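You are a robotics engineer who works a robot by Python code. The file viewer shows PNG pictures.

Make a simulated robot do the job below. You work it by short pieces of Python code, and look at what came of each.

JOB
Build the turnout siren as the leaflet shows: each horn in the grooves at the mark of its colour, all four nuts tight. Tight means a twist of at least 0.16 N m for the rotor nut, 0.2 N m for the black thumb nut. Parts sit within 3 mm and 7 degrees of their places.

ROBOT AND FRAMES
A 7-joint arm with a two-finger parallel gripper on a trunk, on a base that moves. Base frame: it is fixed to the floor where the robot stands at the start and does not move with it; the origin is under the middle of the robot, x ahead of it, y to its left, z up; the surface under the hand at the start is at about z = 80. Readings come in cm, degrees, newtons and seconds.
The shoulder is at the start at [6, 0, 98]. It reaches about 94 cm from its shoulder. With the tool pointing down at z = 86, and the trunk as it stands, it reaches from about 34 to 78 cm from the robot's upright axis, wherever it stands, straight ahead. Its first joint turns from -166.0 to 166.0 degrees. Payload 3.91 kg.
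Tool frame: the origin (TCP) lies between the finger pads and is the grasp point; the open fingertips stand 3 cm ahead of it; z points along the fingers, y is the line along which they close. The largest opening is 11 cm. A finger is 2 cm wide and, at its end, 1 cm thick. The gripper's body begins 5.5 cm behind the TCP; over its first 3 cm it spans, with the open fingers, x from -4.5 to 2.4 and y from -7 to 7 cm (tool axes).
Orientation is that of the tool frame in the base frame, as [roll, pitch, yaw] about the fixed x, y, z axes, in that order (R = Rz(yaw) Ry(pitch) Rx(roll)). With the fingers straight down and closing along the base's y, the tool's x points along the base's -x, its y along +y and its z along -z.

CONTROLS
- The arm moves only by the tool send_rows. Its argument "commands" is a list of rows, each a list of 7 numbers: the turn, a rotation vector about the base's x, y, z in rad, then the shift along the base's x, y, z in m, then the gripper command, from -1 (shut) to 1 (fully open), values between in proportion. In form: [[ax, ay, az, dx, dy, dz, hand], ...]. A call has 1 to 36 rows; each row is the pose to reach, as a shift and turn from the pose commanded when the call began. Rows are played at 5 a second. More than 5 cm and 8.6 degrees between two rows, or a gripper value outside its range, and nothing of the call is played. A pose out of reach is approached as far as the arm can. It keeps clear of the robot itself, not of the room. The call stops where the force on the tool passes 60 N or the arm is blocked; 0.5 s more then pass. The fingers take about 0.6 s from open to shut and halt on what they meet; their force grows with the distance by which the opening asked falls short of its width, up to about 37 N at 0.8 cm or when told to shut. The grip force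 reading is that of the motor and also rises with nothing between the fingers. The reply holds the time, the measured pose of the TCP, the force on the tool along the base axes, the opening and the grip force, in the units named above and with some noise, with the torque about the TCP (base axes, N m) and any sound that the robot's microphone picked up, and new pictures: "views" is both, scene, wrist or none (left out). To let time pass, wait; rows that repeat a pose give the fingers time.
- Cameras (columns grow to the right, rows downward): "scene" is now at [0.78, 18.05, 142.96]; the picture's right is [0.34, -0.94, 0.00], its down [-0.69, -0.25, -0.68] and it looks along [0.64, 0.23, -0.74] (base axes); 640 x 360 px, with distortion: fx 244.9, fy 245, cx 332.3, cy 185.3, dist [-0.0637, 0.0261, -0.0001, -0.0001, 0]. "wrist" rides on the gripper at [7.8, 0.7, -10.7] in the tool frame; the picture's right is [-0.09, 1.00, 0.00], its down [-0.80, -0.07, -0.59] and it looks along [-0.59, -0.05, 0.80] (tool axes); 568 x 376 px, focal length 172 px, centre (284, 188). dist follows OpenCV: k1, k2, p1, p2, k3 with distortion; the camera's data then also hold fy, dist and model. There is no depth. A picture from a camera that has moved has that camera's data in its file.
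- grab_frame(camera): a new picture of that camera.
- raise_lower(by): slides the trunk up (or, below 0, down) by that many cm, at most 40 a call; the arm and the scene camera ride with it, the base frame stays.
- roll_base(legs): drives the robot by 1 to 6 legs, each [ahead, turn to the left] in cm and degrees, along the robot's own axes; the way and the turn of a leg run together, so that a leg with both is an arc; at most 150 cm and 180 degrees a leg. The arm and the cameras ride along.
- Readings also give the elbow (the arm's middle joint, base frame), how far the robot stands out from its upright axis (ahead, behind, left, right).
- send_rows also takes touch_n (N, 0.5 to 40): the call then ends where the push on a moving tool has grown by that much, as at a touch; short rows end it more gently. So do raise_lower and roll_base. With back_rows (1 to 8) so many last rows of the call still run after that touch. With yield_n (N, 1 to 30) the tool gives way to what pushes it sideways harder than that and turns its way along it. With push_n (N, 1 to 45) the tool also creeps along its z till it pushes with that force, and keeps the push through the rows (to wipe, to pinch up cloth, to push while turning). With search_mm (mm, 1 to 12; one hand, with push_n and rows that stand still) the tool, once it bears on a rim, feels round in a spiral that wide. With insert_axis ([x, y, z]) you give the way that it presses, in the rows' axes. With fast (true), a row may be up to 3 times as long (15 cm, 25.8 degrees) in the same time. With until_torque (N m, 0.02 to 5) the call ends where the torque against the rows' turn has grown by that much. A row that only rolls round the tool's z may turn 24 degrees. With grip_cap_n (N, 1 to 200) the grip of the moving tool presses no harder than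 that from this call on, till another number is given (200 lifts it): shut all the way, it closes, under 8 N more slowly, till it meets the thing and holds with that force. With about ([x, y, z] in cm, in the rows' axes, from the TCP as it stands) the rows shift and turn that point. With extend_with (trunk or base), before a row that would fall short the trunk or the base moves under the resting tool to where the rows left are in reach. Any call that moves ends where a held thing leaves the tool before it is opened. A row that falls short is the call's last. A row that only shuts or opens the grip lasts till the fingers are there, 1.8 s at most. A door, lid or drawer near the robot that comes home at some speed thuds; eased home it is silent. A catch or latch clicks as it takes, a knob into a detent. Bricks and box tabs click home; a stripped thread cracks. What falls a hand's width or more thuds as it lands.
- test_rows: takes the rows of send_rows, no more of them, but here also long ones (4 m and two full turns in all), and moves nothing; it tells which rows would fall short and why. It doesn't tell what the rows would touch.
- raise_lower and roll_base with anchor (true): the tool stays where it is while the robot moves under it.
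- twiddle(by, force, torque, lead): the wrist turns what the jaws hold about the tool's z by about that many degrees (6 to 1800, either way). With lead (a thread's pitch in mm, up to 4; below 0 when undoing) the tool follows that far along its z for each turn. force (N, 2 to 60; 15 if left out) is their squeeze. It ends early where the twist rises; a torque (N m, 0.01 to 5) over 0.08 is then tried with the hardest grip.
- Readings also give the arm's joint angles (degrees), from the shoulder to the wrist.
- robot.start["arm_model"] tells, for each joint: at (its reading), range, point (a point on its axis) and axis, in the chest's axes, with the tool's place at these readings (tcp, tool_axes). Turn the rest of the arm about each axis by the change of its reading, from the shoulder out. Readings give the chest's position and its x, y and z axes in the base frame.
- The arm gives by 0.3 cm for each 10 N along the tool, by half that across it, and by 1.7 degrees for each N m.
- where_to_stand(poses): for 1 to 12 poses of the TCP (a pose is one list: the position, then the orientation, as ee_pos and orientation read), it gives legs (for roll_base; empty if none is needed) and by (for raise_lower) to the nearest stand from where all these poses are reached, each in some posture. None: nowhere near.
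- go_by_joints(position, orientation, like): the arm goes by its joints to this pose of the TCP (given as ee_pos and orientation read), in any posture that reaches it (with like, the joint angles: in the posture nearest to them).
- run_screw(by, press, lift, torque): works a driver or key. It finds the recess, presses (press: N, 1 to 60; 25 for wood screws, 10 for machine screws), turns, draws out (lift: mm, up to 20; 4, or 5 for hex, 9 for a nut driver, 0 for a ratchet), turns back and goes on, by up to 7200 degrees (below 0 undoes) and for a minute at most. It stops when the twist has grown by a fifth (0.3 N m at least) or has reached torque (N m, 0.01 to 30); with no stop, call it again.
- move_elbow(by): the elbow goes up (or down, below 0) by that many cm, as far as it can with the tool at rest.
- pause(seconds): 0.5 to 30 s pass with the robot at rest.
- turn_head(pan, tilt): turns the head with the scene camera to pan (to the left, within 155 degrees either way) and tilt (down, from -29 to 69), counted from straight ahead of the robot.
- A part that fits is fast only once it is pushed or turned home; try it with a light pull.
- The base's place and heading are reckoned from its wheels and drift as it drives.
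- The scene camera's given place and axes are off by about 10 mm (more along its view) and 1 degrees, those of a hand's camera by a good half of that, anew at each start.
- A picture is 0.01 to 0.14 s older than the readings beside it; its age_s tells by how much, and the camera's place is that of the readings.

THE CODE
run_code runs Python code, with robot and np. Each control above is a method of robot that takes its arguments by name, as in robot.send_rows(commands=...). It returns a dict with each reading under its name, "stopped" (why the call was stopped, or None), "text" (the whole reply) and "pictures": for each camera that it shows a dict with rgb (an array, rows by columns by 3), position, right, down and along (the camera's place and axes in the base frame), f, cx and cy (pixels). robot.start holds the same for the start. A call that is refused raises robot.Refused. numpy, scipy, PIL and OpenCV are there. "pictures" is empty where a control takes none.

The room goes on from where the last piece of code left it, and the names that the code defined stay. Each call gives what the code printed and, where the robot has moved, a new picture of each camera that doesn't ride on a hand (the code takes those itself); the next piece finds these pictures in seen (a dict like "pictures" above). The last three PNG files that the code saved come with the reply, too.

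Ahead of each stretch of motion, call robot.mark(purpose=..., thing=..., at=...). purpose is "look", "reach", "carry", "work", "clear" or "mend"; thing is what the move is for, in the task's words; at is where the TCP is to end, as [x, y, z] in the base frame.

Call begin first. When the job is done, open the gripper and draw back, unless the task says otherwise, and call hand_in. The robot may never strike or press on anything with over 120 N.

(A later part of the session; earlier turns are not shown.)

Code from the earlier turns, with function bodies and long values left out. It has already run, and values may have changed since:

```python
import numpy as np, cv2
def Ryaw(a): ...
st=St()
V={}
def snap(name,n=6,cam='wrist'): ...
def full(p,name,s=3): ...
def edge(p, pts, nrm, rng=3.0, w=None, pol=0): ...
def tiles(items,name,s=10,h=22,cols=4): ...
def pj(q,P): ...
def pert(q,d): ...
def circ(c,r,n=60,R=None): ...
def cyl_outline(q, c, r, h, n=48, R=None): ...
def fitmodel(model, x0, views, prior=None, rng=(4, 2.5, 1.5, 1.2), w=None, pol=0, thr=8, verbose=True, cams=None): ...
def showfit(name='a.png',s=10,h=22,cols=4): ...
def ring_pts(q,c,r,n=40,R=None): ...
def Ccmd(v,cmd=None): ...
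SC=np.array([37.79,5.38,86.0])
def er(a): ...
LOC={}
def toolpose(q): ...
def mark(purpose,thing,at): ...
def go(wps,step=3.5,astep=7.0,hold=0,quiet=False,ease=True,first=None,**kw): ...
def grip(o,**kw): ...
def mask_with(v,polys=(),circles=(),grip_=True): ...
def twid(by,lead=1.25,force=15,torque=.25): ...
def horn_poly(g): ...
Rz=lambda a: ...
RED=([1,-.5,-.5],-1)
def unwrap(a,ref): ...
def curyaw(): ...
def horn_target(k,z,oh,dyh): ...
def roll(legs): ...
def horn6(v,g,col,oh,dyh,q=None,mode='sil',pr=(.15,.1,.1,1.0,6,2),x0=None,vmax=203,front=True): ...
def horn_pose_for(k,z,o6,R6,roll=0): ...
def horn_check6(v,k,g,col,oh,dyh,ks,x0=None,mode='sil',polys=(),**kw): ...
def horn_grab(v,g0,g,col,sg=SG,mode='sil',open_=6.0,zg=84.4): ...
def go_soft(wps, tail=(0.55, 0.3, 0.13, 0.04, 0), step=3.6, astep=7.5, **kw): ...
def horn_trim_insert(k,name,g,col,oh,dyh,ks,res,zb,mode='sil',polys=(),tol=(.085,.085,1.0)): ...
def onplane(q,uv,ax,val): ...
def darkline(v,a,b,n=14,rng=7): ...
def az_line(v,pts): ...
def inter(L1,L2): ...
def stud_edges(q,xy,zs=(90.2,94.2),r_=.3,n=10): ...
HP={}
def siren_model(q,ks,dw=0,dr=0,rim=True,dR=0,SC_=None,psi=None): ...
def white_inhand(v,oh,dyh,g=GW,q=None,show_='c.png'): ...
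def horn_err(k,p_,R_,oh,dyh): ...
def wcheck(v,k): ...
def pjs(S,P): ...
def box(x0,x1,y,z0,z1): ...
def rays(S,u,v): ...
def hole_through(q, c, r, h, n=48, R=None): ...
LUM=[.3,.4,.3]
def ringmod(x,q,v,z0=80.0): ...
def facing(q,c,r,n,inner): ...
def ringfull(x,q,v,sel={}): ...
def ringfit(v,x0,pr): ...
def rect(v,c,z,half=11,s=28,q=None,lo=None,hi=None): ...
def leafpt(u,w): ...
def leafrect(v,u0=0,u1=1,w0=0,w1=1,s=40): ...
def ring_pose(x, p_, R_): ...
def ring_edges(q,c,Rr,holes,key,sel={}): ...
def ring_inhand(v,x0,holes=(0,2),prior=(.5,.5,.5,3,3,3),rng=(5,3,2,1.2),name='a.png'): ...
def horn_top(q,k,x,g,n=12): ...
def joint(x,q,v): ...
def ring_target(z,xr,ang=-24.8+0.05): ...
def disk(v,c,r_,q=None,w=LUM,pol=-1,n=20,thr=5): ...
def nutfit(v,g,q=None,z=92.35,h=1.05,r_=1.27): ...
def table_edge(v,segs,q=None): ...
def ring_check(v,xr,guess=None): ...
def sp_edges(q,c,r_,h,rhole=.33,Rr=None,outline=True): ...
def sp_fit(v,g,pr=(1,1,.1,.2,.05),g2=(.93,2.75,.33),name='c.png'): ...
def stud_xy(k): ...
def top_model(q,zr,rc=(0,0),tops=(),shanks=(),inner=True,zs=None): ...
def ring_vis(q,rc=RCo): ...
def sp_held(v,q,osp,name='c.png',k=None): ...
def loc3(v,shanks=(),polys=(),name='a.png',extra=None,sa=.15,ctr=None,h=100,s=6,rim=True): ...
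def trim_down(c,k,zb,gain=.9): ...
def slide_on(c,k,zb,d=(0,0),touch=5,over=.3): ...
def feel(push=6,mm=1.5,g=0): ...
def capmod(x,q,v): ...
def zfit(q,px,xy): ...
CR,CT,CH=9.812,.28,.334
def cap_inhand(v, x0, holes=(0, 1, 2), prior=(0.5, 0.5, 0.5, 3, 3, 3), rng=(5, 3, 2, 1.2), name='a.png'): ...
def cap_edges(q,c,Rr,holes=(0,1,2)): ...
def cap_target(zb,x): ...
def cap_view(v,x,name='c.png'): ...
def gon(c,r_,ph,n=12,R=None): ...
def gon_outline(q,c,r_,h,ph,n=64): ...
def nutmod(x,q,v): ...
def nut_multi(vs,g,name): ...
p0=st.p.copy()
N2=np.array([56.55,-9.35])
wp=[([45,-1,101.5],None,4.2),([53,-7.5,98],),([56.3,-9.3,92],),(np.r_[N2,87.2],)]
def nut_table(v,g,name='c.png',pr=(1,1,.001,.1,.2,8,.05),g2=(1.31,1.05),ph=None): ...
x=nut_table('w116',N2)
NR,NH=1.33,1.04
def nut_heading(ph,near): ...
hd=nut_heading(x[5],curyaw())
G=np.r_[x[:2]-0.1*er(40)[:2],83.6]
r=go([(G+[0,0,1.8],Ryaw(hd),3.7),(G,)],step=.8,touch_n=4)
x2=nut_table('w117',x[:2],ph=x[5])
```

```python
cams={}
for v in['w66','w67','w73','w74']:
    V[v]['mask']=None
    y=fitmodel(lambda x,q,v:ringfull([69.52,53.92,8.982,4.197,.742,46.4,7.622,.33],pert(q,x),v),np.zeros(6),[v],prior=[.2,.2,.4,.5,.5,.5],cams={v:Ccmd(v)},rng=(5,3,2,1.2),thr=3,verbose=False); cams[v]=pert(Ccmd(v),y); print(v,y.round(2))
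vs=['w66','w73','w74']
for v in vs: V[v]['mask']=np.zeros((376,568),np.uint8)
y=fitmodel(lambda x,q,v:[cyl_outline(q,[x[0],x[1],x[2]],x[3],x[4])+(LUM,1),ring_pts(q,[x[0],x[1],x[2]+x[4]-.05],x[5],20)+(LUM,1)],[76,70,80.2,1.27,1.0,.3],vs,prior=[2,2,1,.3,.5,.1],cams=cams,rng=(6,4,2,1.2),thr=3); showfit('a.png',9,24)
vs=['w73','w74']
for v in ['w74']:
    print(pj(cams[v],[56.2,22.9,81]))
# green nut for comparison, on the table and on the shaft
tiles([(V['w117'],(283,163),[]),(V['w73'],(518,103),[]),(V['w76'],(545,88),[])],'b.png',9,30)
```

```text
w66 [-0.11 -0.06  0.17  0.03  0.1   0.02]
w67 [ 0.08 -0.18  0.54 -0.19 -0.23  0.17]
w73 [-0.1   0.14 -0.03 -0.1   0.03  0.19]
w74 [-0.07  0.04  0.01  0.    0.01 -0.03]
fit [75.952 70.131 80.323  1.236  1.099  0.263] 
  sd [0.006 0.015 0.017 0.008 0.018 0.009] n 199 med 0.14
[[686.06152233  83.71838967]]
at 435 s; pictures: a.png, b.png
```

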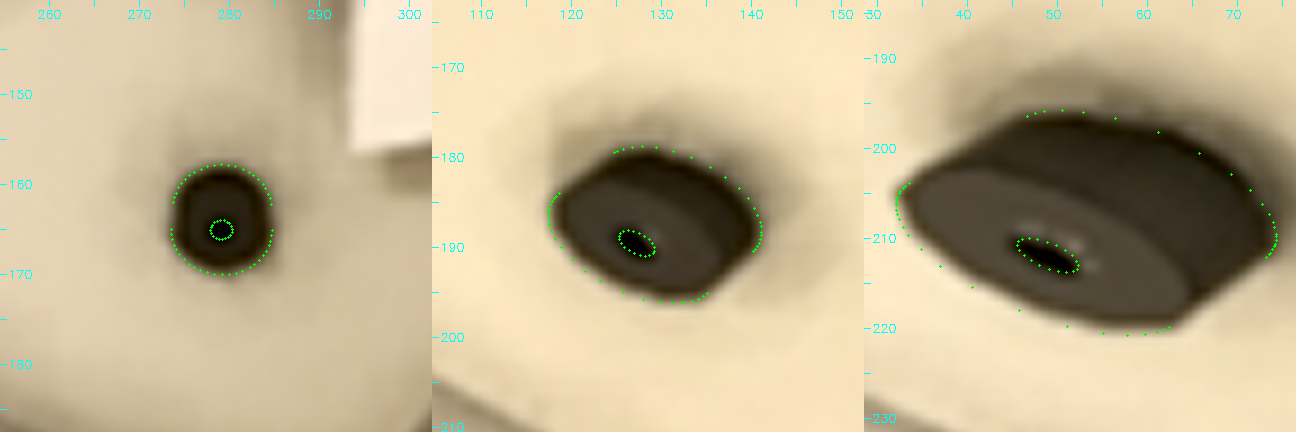

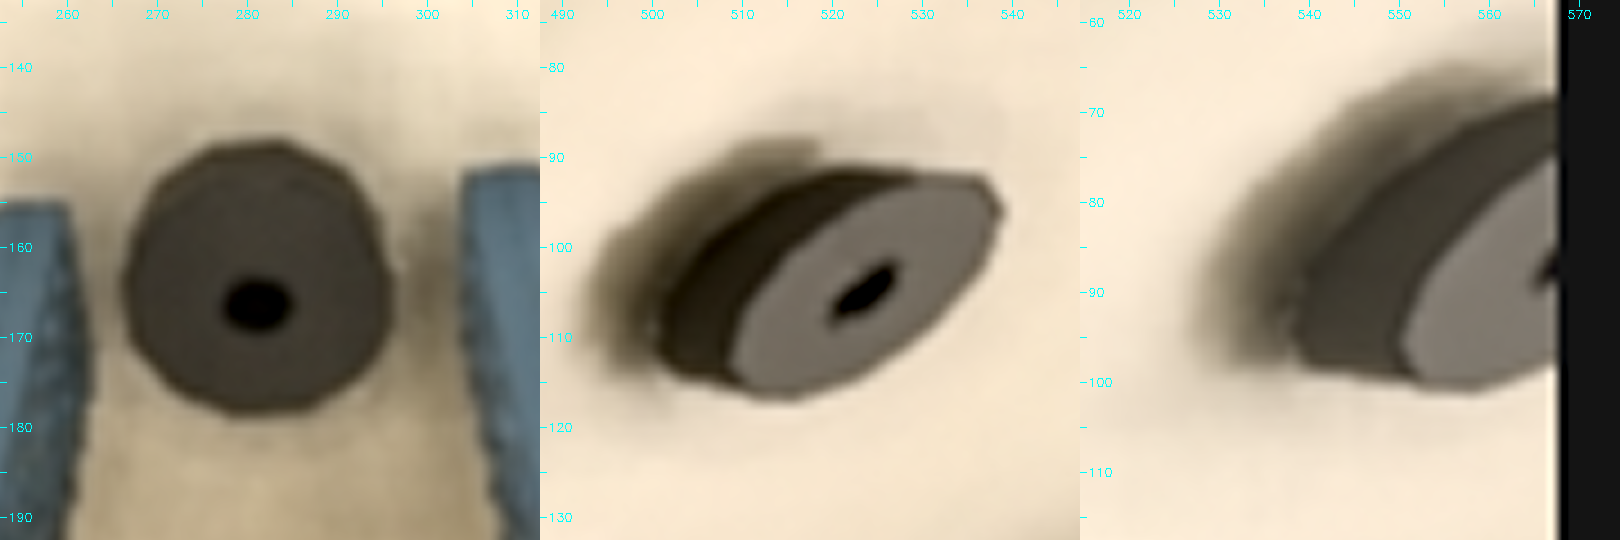

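```python
NB,NH,NR=.35,1.02,1.325
def nut_table(v,g,name='c.png',ph=None,z0=None,q=None,rpr=.1,mask=None):
    z0=80+NB if z0 is None else z0; V[v]['mask']=np.zeros((376,568),np.uint8) if mask is None else mask; q=q or Ccmd(v); best=None
    x=fitmodel(lambda x,q,v:[cyl_outline(q,[x[0],x[1],z0],x[2],NH)+(LUM,1)],[g[0],g[1],NR-.03],[v],prior=[1,1,.05],cams={v:q},rng=(5,3,1.5),thr=4,verbose=False)
    for p in([0,10,20] if ph is None else [ph]):
        y=fitmodel(nutmod,[x[0],x[1],z0,NR,NH,p,.32],[v],prior=[1,1,.001,rpr,.02,8,.03],cams={v:q},rng=(2,1.2,1.0),thr=4,verbose=False)
        P,N=nutmod(y,q,v)[0][:2]; o,gg=edge(V[v],P,N,1.0,LUM,1); s=np.mean(np.minimum(np.abs(o),.6)[gg>4])
        if best is None or s<best[0]: best=(s,y,fitmodel.last)
    fitmodel.last=best[2]
    if name: showfit(name,16,24)
    print(v,best[1].round(3),'res',round(best[0],3)); return best[1]
x2=nut_table('w117',x2[:2]-.2*er(37)[:2],ph=-8,name=None); e=x2[:2]-st.p[:2]; print('off',e.round(3))
r=go([(st.p+np.r_[e,-.12],None,3.3)],quiet=True)
r=grip(0,grip_cap_n=25)
snap('w118'); x3=nut_table('w118',st.p[:2],ph=hd-15); onut=st.R.inv().apply(np.r_[x3[:2],80+NB]-st.p); print('in tool',onut.round(3))
```

```text
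w117 [56.462 -9.21  80.35   1.327  1.013 -7.232  0.32 ] res 0.114
off [ 0.046 -0.097]
t 436.9 stop: None | pos [56.82, -8.25, 83.42] ori [-180.0, 0.2, -142.8] F [-0.5, 0.6, -0.2] T [0.01, 0.04, 0.01] open 2.59 ff 21.1 q [55.0, 73.1, 5.2, 57.9, -6.3, 49.3, -83.9]
    ['mean force: [0.22, -0.18, -0.02]', "joints allow a turn about the tool's z of: [280.0, -100.0]"]
    cmd [56.46 -9.21 83.48] err [ 0.13 -0.16 -0.06] [ 0.12 -0.16  0.07] chest [8.07, 42.41, 116.37]
w118 [56.461 -9.189 80.35   1.337  1.007 21.956  0.331] res 0.168
in tool [-0.012  0.017  3.13 ]
at 437 s; pictures: scene, c.png
```

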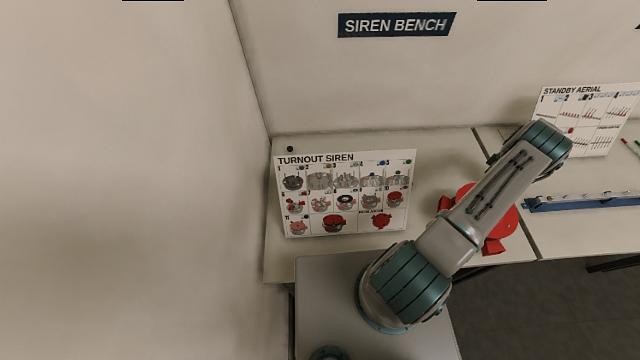

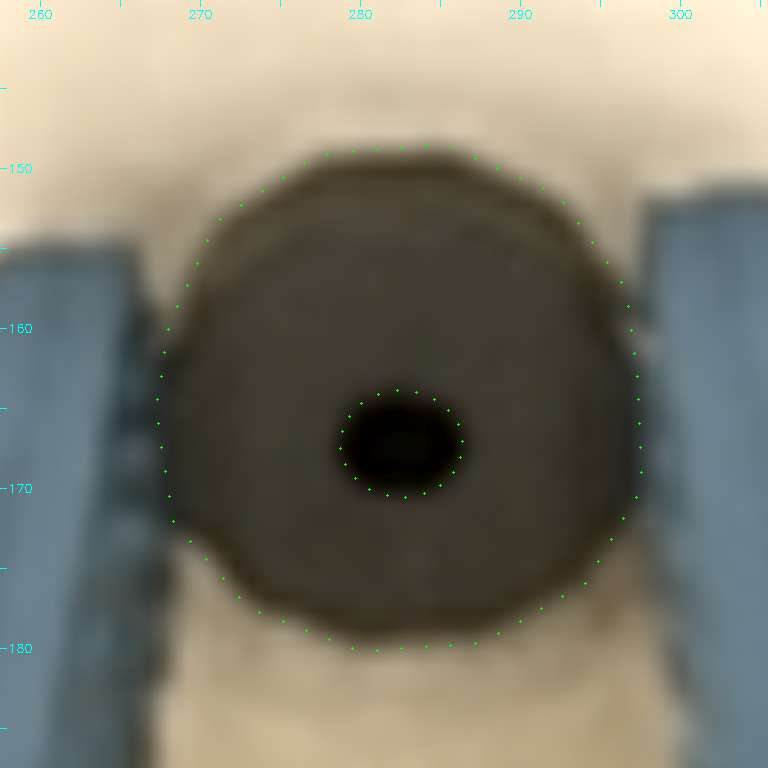

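```python
ZC=93.85
def capsiren(q,co,hp,tops):
    out=[ring_pts(q,np.r_[SC[:2]+co,ZC],CR,150)+RED]
    for k in tops: out.append(ring_pts(q,np.r_[stud_xy(k),ZC+hp],.235,16)+([0,.5,.5],-1))
    return out
for v in['w115','w114']:
    mask_with(v,polys=[[(170,95),(197,95),(203,152),(170,152)],[(308,0),(400,0),(400,50),(352,60),(308,30)]] if v=='w115' else [[(160,108),(180,108),(185,160),(160,160)],[(315,0),(400,0),(400,50),(365,60),(315,25)]])
    y=fitmodel(lambda x,q,v:capsiren(pert(q,x[:6]),x[6:8],x[8],(0,1,2)),[0,0,0,-.1,0,0,0,0,.9],[v],prior=[.15,.15,.15,.3,.3,.3,.05,.05,.2],cams={v:Ccmd(v)},rng=(3,2,1.2,1),thr=4)
    if v=='w115': tiles([(V[v],u,fitmodel.last[v]) for u in[(283,56),(230,171),(336,171)]],'c.png',20,12); y5=y
```

```text
fit [ 0.091  0.213 -0.039  0.067 -0.001  0.076  0.047 -0.043  0.886] 
  sd [0.154 0.213 0.095 0.07  0.052 0.034 0.02  0.017 0.039] n 106 med 0.07
fit [-0.023  0.18  -0.073 -0.026 -0.042 -0.028  0.06  -0.052  0.852] 
  sd [0.101 0.138 0.085 0.039 0.034 0.022 0.014 0.013 0.021] n 123 med 0.08
at 437 s; pictures: c.png
```

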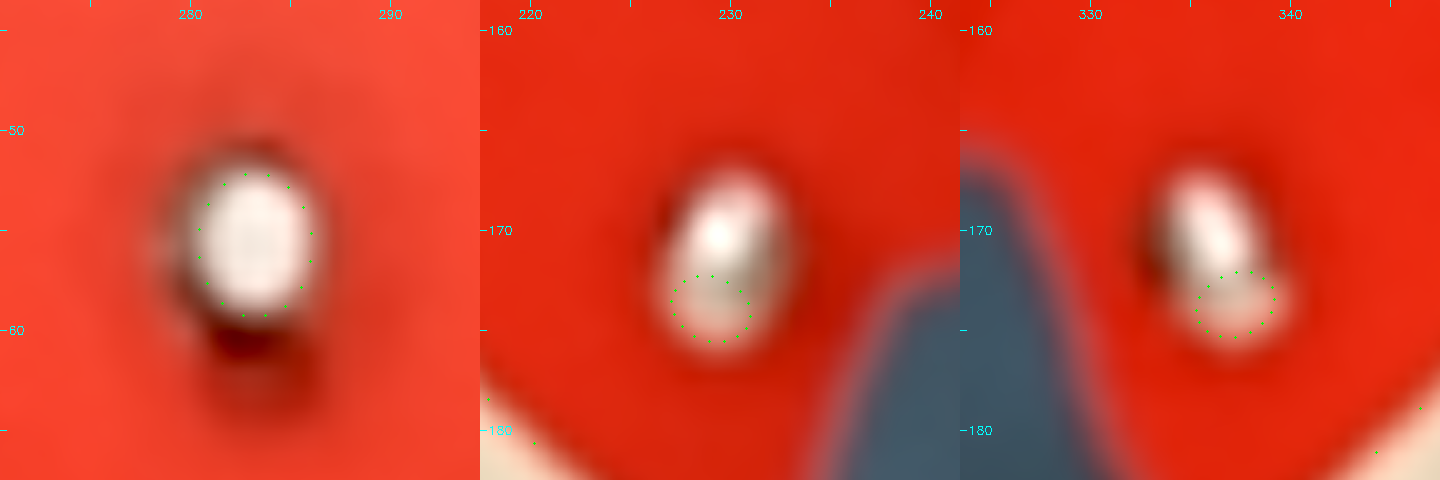

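```python
CO=np.array([.055,-.048]); HP_=.88; ZT=ZC+HP_
NM=[[(262,144),(303,144),(303,215),(262,215)]]
def loc4(v,tops=(),polys=(),name='a.png',nuts=(),s=5,h=120):
    q0=Ccmd(v); hp=[]
    # red horns behind the red rim give no edge; drop those parts of the rim
    for k in(1,3,5):
        x=HP[k]; P=horn_poly(x[3:]); X=np.r_[x[:2],0]+Rz(x[2]).apply(np.c_[P,np.zeros(len(P))]); U=pj(q0,np.vstack([X+[0,0,86.3],X+[0,0,89.7]])); m=U.mean(0)
        hp.append(cv2.convexHull((m+(U-m)*1.12).astype(np.float32))[:,0])
    P,N=ring_pts(q0,np.r_[SC[:2]+CO,ZC],CR,200); keep=np.array([all(cv2.pointPolygonTest(h_,(float(a),float(b)),False)<0 for h_ in hp) for a,b in P])
    mask_with(v,polys=list(polys))
    def mod(x,q,v):
        q=pert(q,x); P,N=ring_pts(q,np.r_[SC[:2]+CO,ZC],CR,200); out=[(P[keep],N[keep])+RED]
        for k in tops: out.append(ring_pts(q,np.r_[stud_xy(k),ZT],.235,16)+([0,.5,.5],-1))
        for k in nuts: out.append(cyl_outline(q,np.r_[stud_xy(k),ZC+NB],1.31,NH,32)+([1,0,0],1))
        return out
    x=fitmodel(mod,np.zeros(6),[v],prior=[.15]*3+[.3]*3,cams={v:q0},rng=(4,2.5,1.5,1.0),thr=4)
    q=LOC[v]=pert(q0,x); p_,R_=toolpose(q); print(v,'tool - cmd',(p_-V[v]['cmd'][0]).round(3))
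    if name: tiles([(V[v],pj(q,np.r_[SC[:2],ZC])[0],fitmodel.last[v])],name,s,h)
    return q,p_,R_
def nut_held(v,q,o,k,name='c.png'):
    p_,R_=toolpose(q); c=p_+R_.apply(o); m=V[v]['mask']; V[v]['mask']=np.zeros((376,568),np.uint8); hd_=np.degrees(np.arctan2(*(-R_.apply([1,0,0]))[1::-1]))
    def mod(x,q,v):
        P,N=gon_outline(q,[x[0],x[1],c[2]],1.337,1.01,hd_-15); kk=np.abs(N[:,0])<.8
        return [(P[kk],N[kk],None,0),ring_pts(q,[x[0],x[1],c[2]+.96],.33,20)+(LUM,1)]
    x=fitmodel(mod,c[:2],[v],prior=[.3,.3],cams={v:q},rng=(2,1.2),thr=4,verbose=False); V[v]['mask']=m
    c=np.r_[x,c[2]]; print('nut',c.round(3),'in tool',R_.inv().apply(c-p_).round(3),'err',(c[:2]-stud_xy(k)).round(3),'gap',round(c[2]-NB-ZT,2))
    tiles([(V[v],(283,155),np.vstack([fitmodel.last[v],pj(q,circ(np.r_[stud_xy(k),ZT],.235,12)),pj(q,circ(np.r_[stud_xy(k),ZC],.3,12))]))],name,14,32); return c
R=Ryaw(hd); T=np.r_[stud_xy(2),ZT+NB+2.6]-R.apply(onut)
mark('carry','black thumb nut',T-[0,0,2.6])
wp=[(st.p+[0,0,4],),(st.p+[-1.5,1.5,13],),(T+[4,-4,1.6],),(T+[0.3,-0.3,1.3],R),(T,)]
r=go_soft(wp,step=3.2); print(r['elbow'])
snap('w119',n=8); q,p_,R_=loc4('w119',tops=(0,1,2),polys=[[(262,149),(303,149),(303,215),(262,215)]]); c=nut_held('w119',q,onut,2)
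```

```text
t 440.4 stop: None | pos [44.83, 3.23, 100.67] ori [179.9, 0.2, -142.9] F [0.0, -0.4, 0.2] T [0.0, -0.02, -0.03] open 2.59 ff 21.2 q [59.6, 34.6, 6.5, 105.4, -5.4, 40.3, -84.7]
    ["joints allow a turn about the tool's z of: [310.0, -130.0]"]
    cmd [ 44.71   2.16 100.81] err [-0.03  0.03 -0.14] [ 0.2  -0.1  -0.03] chest [8.07, 42.4, 116.37]
[27.69, 21.93, 145.43]
fit [ 0.883 -0.012  0.099 -0.003 -0.305 -0.207] 
  sd [0.184 0.119 0.128 0.061 0.066 0.041] n 87 med 0.11
w119 tool - cmd [-0.008 -0.126 -0.144]
nut [44.693  2.1   97.537] in tool [-0.001  0.018  3.13 ] err [-0.016 -0.083] gap 2.46
at 440 s; pictures: scene, a.png, c.png
```

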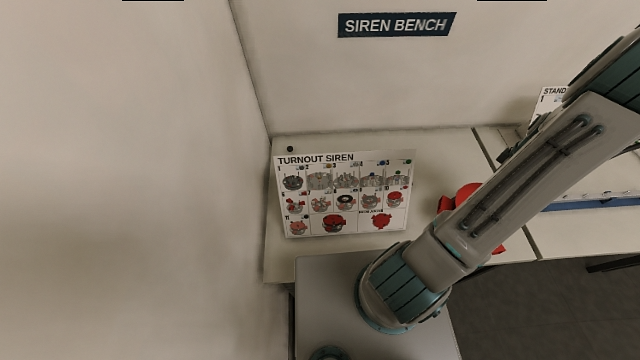

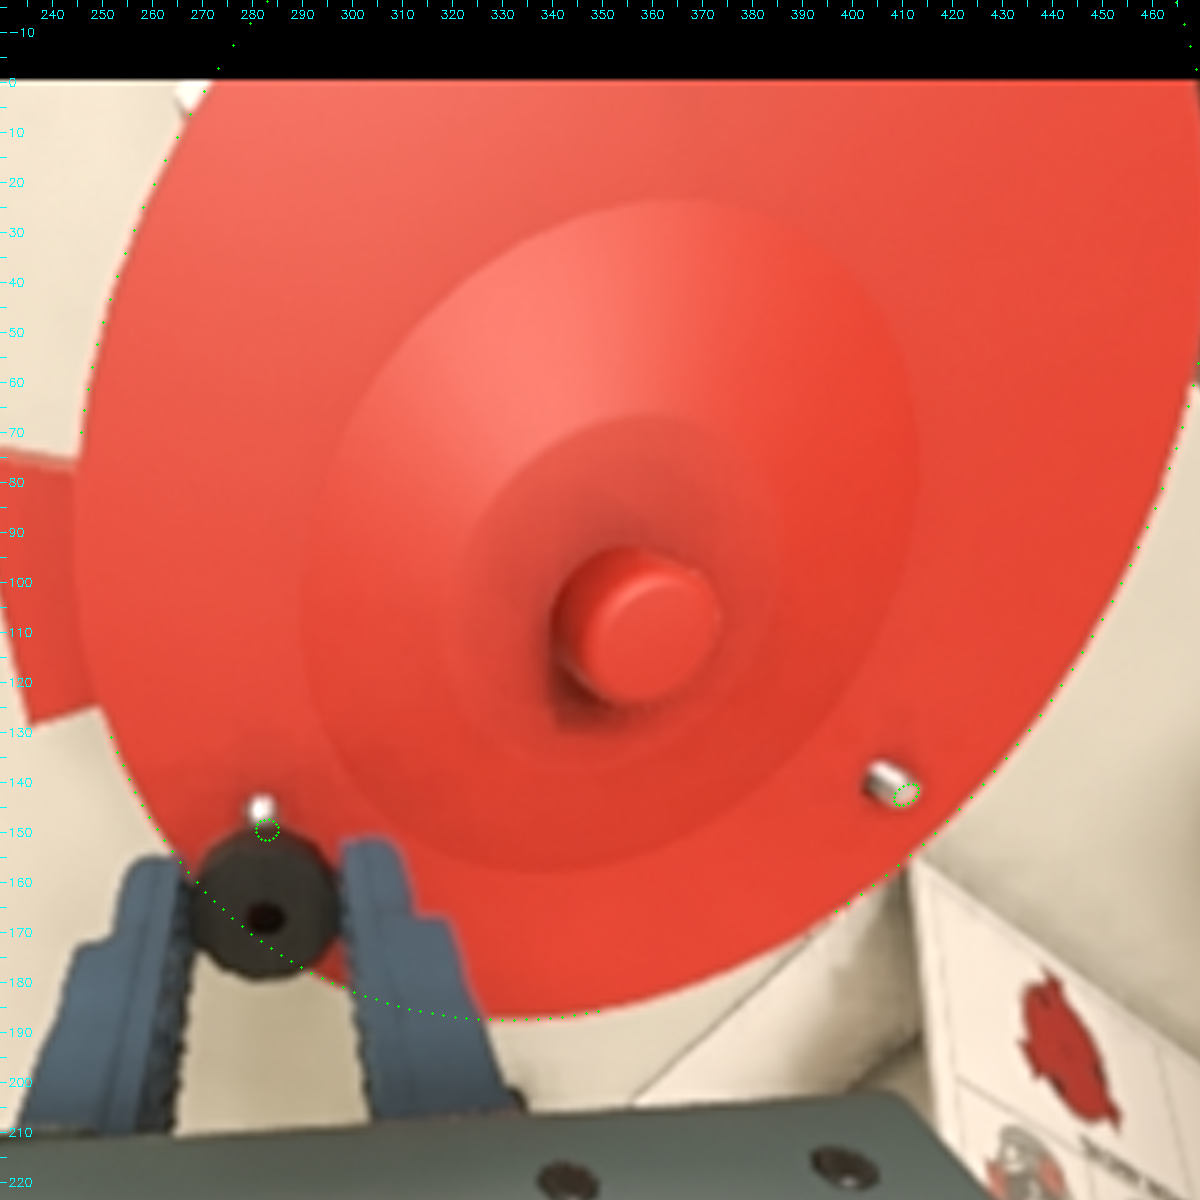

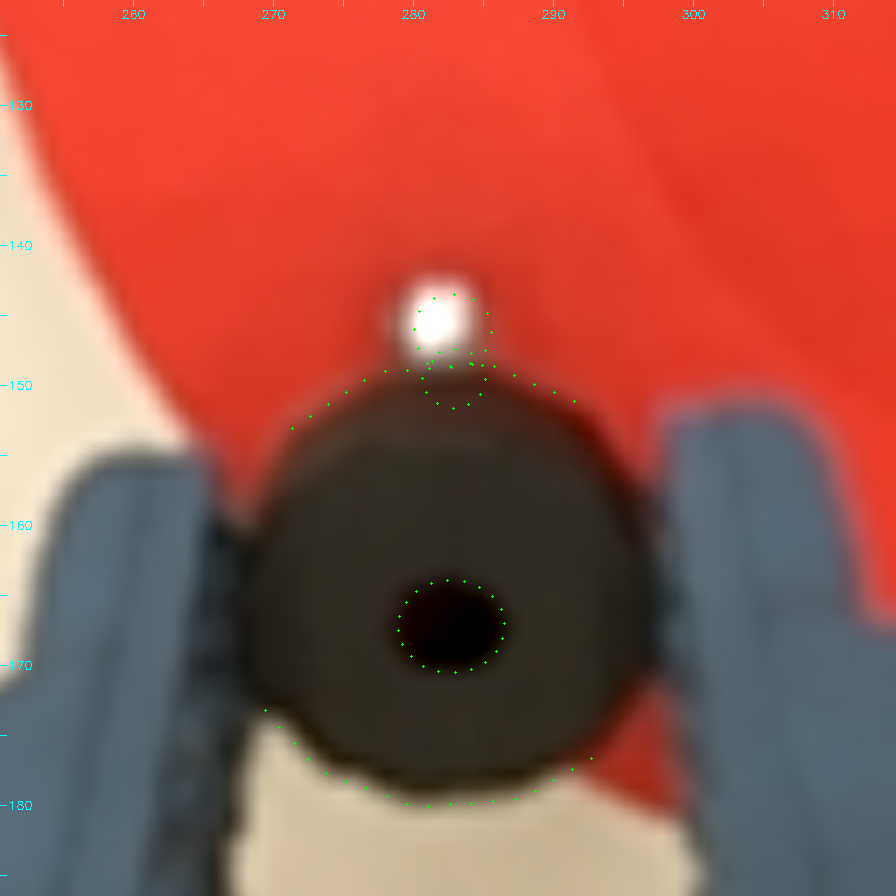

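```python
V['w115']['mask']=None; q5=pert(Ccmd('w115'),y5[:6])
yd=fitmodel(lambda x,q,v:[ring_pts(q,[x[0],x[1],ZC],x[2],90)+([0,.5,.5],0)],[*(SC[:2]+CO),5.62],['w115'],prior=[.1,.1,.2],cams={'w115':q5},rng=(2,1.2),thr=1.0)
RD=yd[2]
def loc4(v,tops=(),polys=(),name='a.png',nuts=(),s=5,h=120,sa=.12):
    q0=Ccmd(v); hp=[]
    for k in(1,3,5):
        x=HP[k]; P=horn_poly(x[3:]); X=np.r_[x[:2],0]+Rz(x[2]).apply(np.c_[P,np.zeros(len(P))]); U=pj(q0,np.vstack([X+[0,0,86.3],X+[0,0,89.7]])); m=U.mean(0)
        hp.append(cv2.convexHull((m+(U-m)*1.12).astype(np.float32))[:,0])
    P,N=ring_pts(q0,np.r_[SC[:2]+CO,ZC],CR,200); keep=np.array([all(cv2.pointPolygonTest(h_,(float(a),float(b)),False)<0 for h_ in hp) for a,b in P])
    mask_with(v,polys=list(polys))
    def mod(x,q,v):
        q=pert(q,x[:6]); P,N=ring_pts(q,np.r_[SC[:2]+CO,ZC],CR+x[6],200); out=[(P[keep],N[keep])+RED,ring_pts(q,np.r_[SC[:2]+CO,ZC],RD,60)+([0,2,2],0)]
        for k in tops: out.append(ring_pts(q,np.r_[stud_xy(k),ZT],.235,16)+([0,.5,.5],-1))
        for k in nuts: out.append(cyl_outline(q,np.r_[stud_xy(k),ZC+NB],1.31,NH,32)+([1,0,0],1))
        return out
    x=fitmodel(mod,np.zeros(7),[v],prior=[sa]*3+[.3]*3+[.03],cams={v:q0},rng=(3,2,1.5,1.0),thr=5)
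    q=LOC[v]=pert(q0,x[:6]); p_,R_=toolpose(q); print(v,'tool - cmd',(p_-V[v]['cmd'][0]).round(3))
    if name: tiles([(V[v],pj(q,np.r_[SC[:2],ZC])[0],fitmodel.last[v])],name,s,h)
    return q,p_,R_
q,p_,R_=loc4('w119',tops=(0,),polys=NM); c=nut_held('w119',q,onut,2)
q,p_,R_=loc4('w119',tops=(),polys=NM,name=None); c=nut_held('w119',q,onut,2,name='b.png')
```

```text
fit [37.888  5.344  5.657] 
  sd [0.012 0.011 0.01 ] n 53 med 0.1
fit [ 0.449 -0.205 -0.095 -0.118 -0.193 -0.024  0.047] 
  sd [0.132 0.145 0.121 0.062 0.046 0.034 0.011] n 138 med 0.11
w119 tool - cmd [-0.072 -0.118  0.029]
nut [44.636  2.09  97.71 ] in tool [-0.003  0.024  3.13 ] err [-0.073 -0.093] gap 2.63
fit [ 0.373 -0.185  0.002 -0.101 -0.169  0.009  0.054] 
  sd [0.128 0.145 0.12  0.055 0.045 0.033 0.011] n 124 med 0.09
w119 tool - cmd [-0.066 -0.098  0.055]
nut [44.642  2.106 97.735] in tool [-0.003  0.025  3.13 ] err [-0.067 -0.077] gap 2.65
at 440 s; pictures: a.png, c.png, b.png
```

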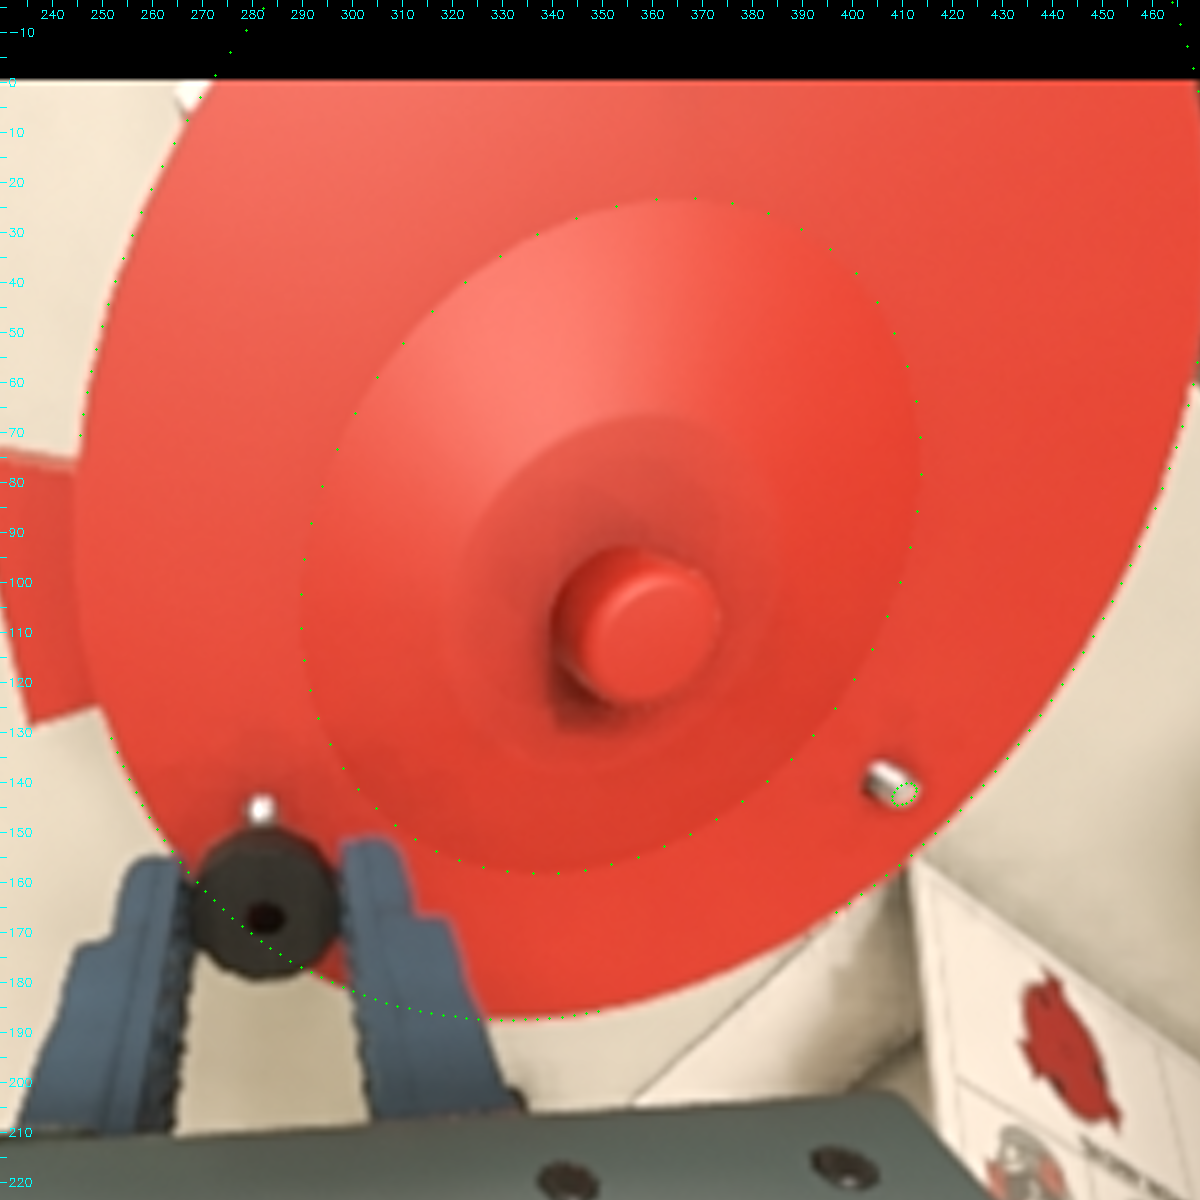

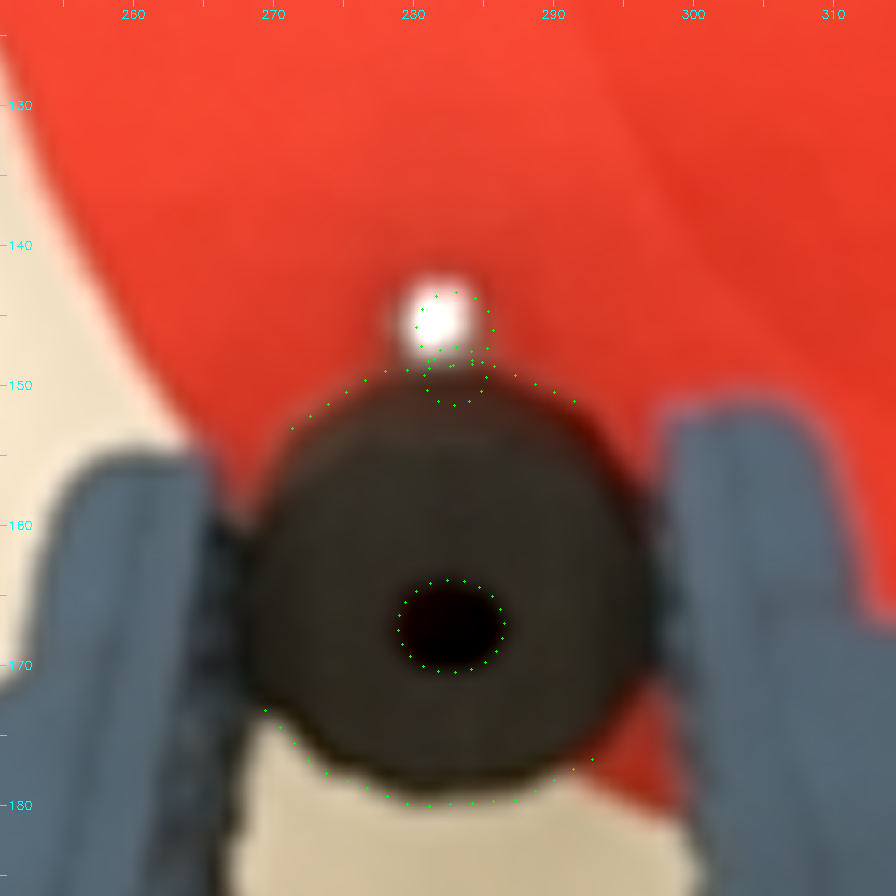

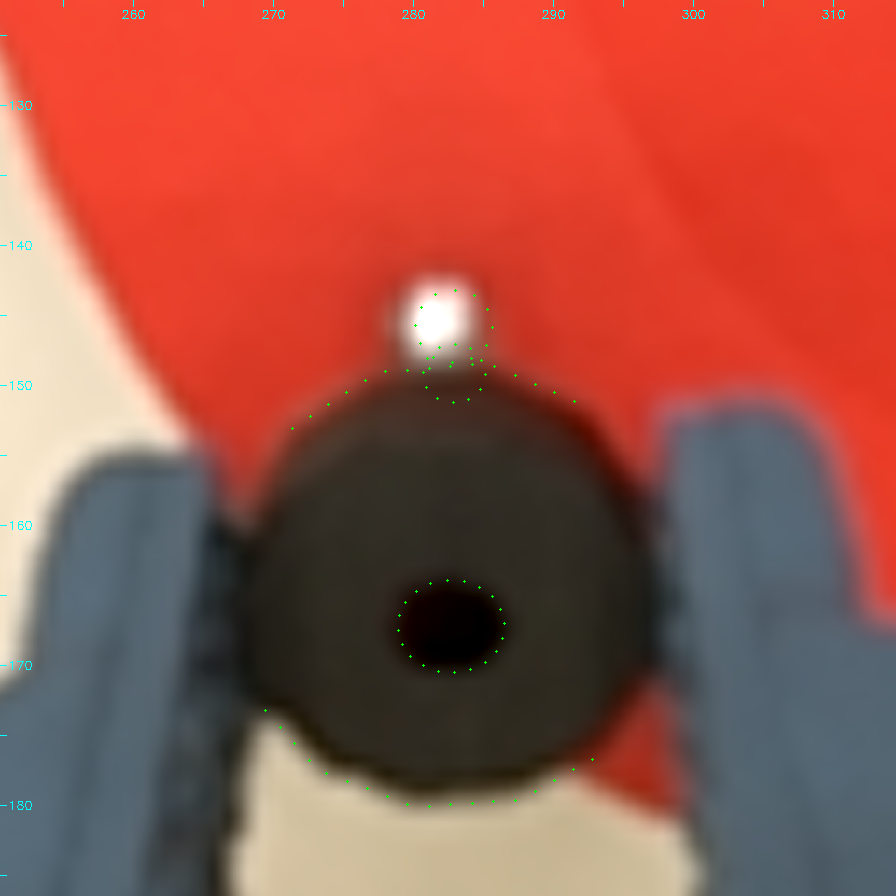

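```python
c119=c.copy(); want=c119[:2]+0.04*er(hd)[:2]-0.06*er(hd+90)[:2]
p1=st.p+np.r_[(want-c119[:2]),-(c119[2]-NB-ZT-.3)]
r=go([(p1+[0,0,.5],),(p1,)],step=.45,ease=False,quiet=True)
snap('w120',n=8); q,p_,R_=loc4('w120',tops=(),polys=NM); c=nut_held('w120',q,onut,2); print('to want',(want-c[:2]).round(3))
```

```text
fit [ 0.192 -0.1    0.001 -0.061 -0.157 -0.035  0.05 ] 
  sd [0.101 0.096 0.12  0.039 0.031 0.03  0.012] n 125 med 0.09
w120 tool - cmd [-0.042 -0.12  -0.01 ]
nut [44.736  2.049 95.315] in tool [-0.008  0.02   3.13 ] err [ 0.027 -0.134] gap 0.23
to want [-0.026  0.033]
at 442 s; pictures: scene, a.png, c.png
```

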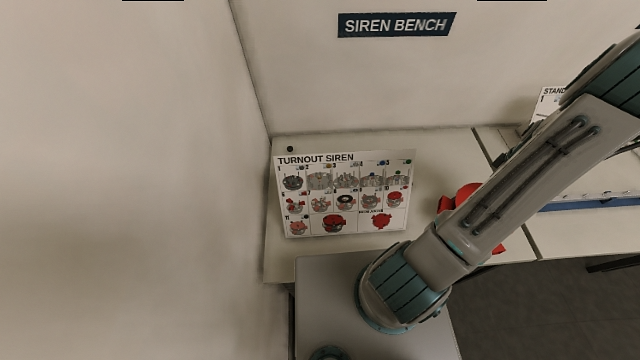

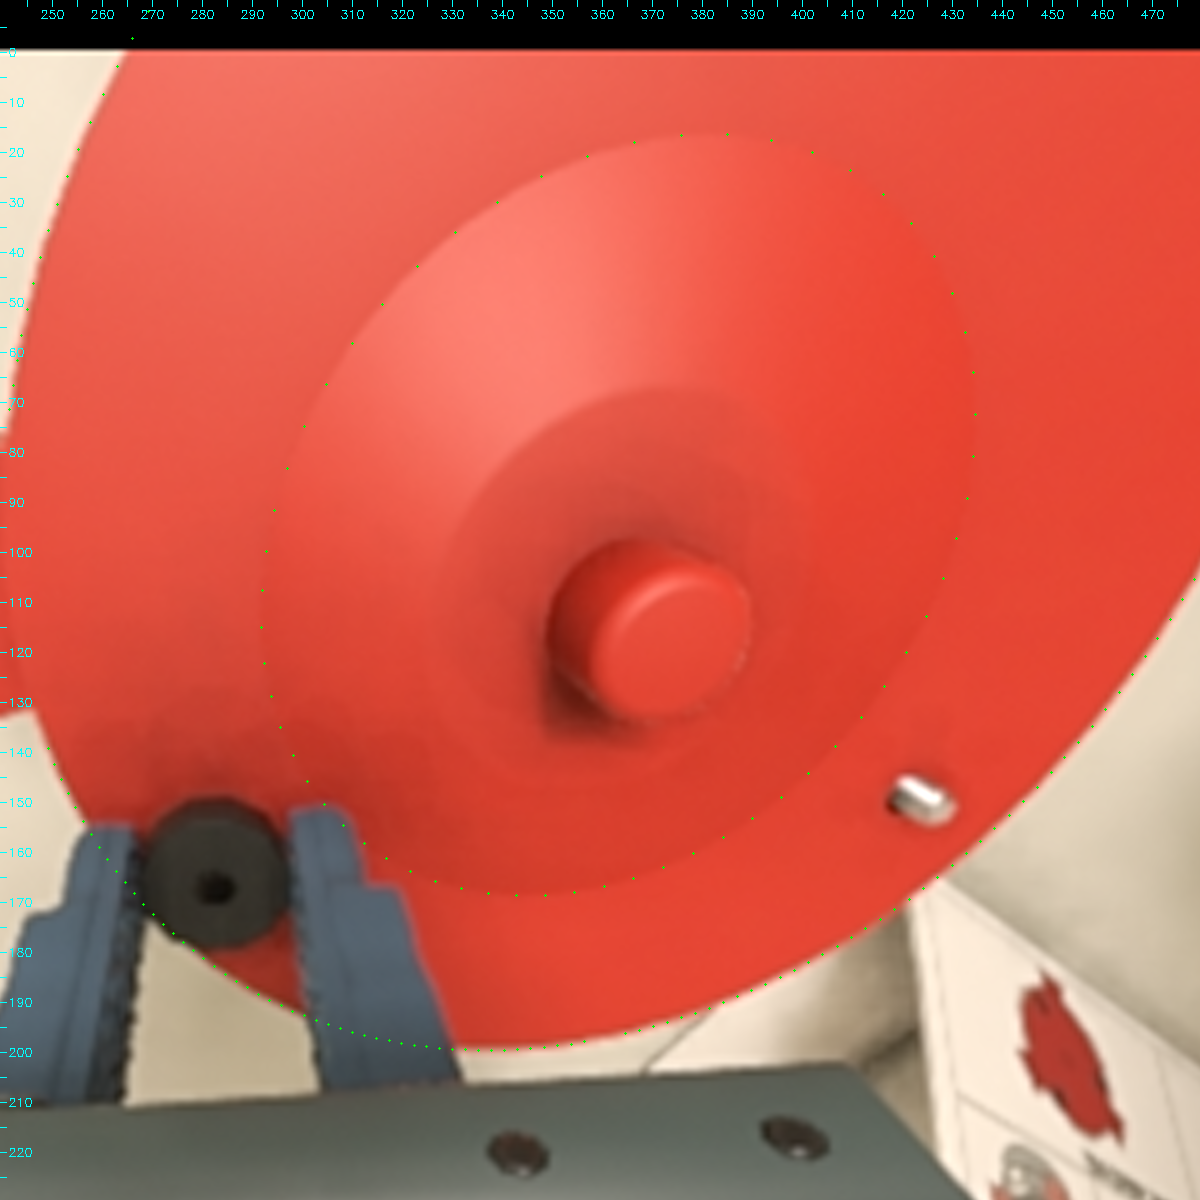

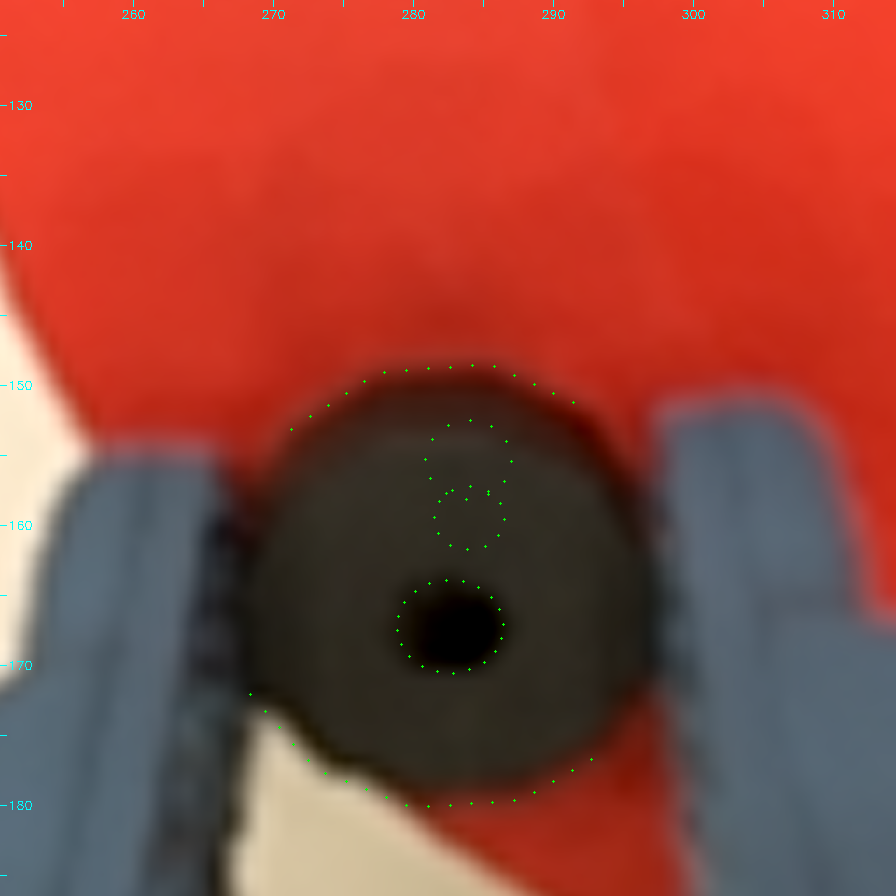

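```python
d=np.array([-.026,.06,0])
r=go([(st.p+d+[0,0,-.08],),(st.p+d+[0,0,-.9],)],step=.09,ease=False,touch_n=3)
snap('w121',n=8); q,p_,R_=loc4('w121',tops=(),polys=NM,name=None); c=nut_held('w121',q,onut,2)
```

```text
t 444.2 stop: stopped in row 9: the force on the tool changed by as much as was asked; the commanded pose now lies on the row's line, as far along as the tool got | pos [45.0, 3.28, 97.65] ori [179.9, 0.2, -142.9] F [-0.2, 0.2, 0.2] T [0.03, 0.02, 0.0] open 2.59 ff 21.3 q [59.2, 37.9, 6.1, 105.8, -5.9, 36.7, -84.2]
    ["joints allow a turn about the tool's z of: [310.0, -130.0]", "stopped in row 9: the force on the tool changed by as much as was asked; the commanded pose now lies on the row's line, as far along as the tool got"]
    cmd [44.75  2.2  97.65] err [ 0.1   0.04 -0.  ] [ 0.2  -0.1  -0.03] chest [8.06, 42.42, 116.37]
fit [ 0.193 -0.113  0.001 -0.045 -0.084  0.152  0.052] 
  sd [0.094 0.103 0.12  0.04  0.028 0.027 0.012] n 117 med 0.09
w121 tool - cmd [-0.024 -0.047  0.177]
nut [44.732  2.172 94.699] in tool [-0.005  0.01   3.13 ] err [ 0.023 -0.011] gap -0.38
at 444 s; pictures: scene, c.png
```

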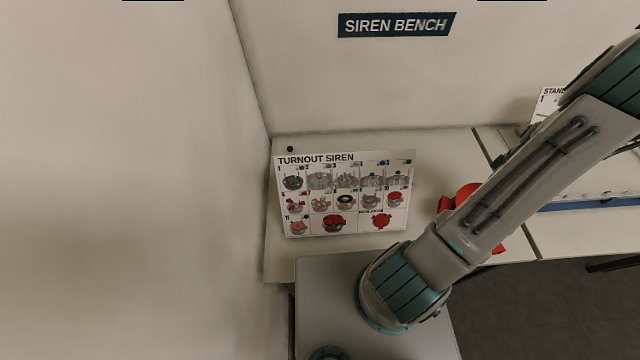

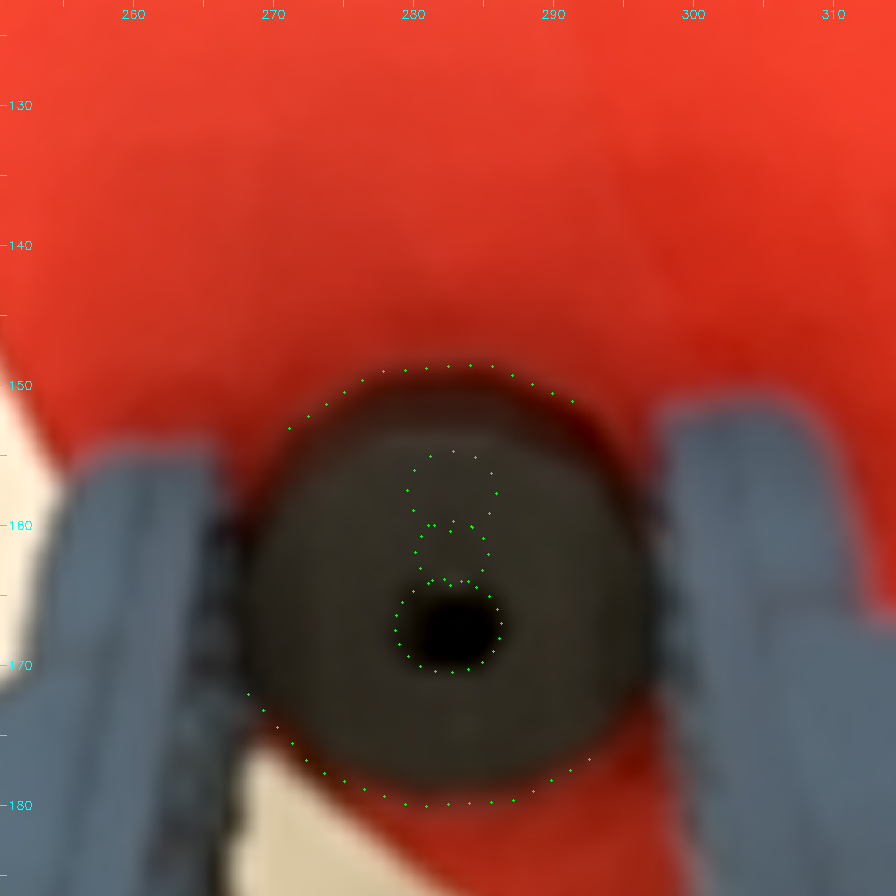

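```python
mark('work','black thumb nut',st.p-[0,0,.6])
r=go([(st.p-[0,0,.1],)],quiet=True); print(r['wrist_force'])
r=twid(360,lead=1.0,force=15,torque=.3); print(r['text'][-600:])
snap('w122',n=8); full(V['w122'],'b.png')
```

```text
[0.8, -0.4, 4.0]
t 461.5 stop: None | pos [44.94, 3.18, 97.6] ori [180.0, 0.0, 37.0] F [-1.3, 0.6, 0.3] T [0.01, 0.01, -0.02] open 4.1 ff 0.1 q [27.5, 43.7, -36.1, 105.9, 36.8, 42.7, 61.4]
    ['mean force: [0.05, 0.24, 0.13]', 'fingers rolled: 360.0', 'strokes: 3']
   elbow [39.14, 28.67, 141.87]
time: 461.5
ee_pos: [44.94, 3.18, 97.6]
orientation: [180.0, 0.0, 37.0]
wrist_force: [-1.3, 0.6, 0.3]
mean force: [0.05, 0.24, 0.13]
wrist_torque: [0.01, 0.01, -0.02]
opening: 4.1
finger_force: 0.1
joint angles: [27.5, 43.7, -36.1, 105.9, 36.8, 42.7, 61.4]
elbow: [39.14, 28.67, 141.87]
trunk travel left (down, up): [-60.9, 0.1]
robot x, y, heading: [8.28, 42.51, 2.7]
stands out: [44.5, 25.7, 25.8, 46.7]
chest position: [8.06, 42.42, 116.37]
chest axes: [[0.999, 0.045, 0.0], [-0.045, 0.999, 0.0001], [0.0001, -0.0001, 1.0]]
head pan, tilt: [-5.1, 58.0]
fingers rolled: 360.0
strokes: 3
at 462 s; pictures: scene, b.png
```

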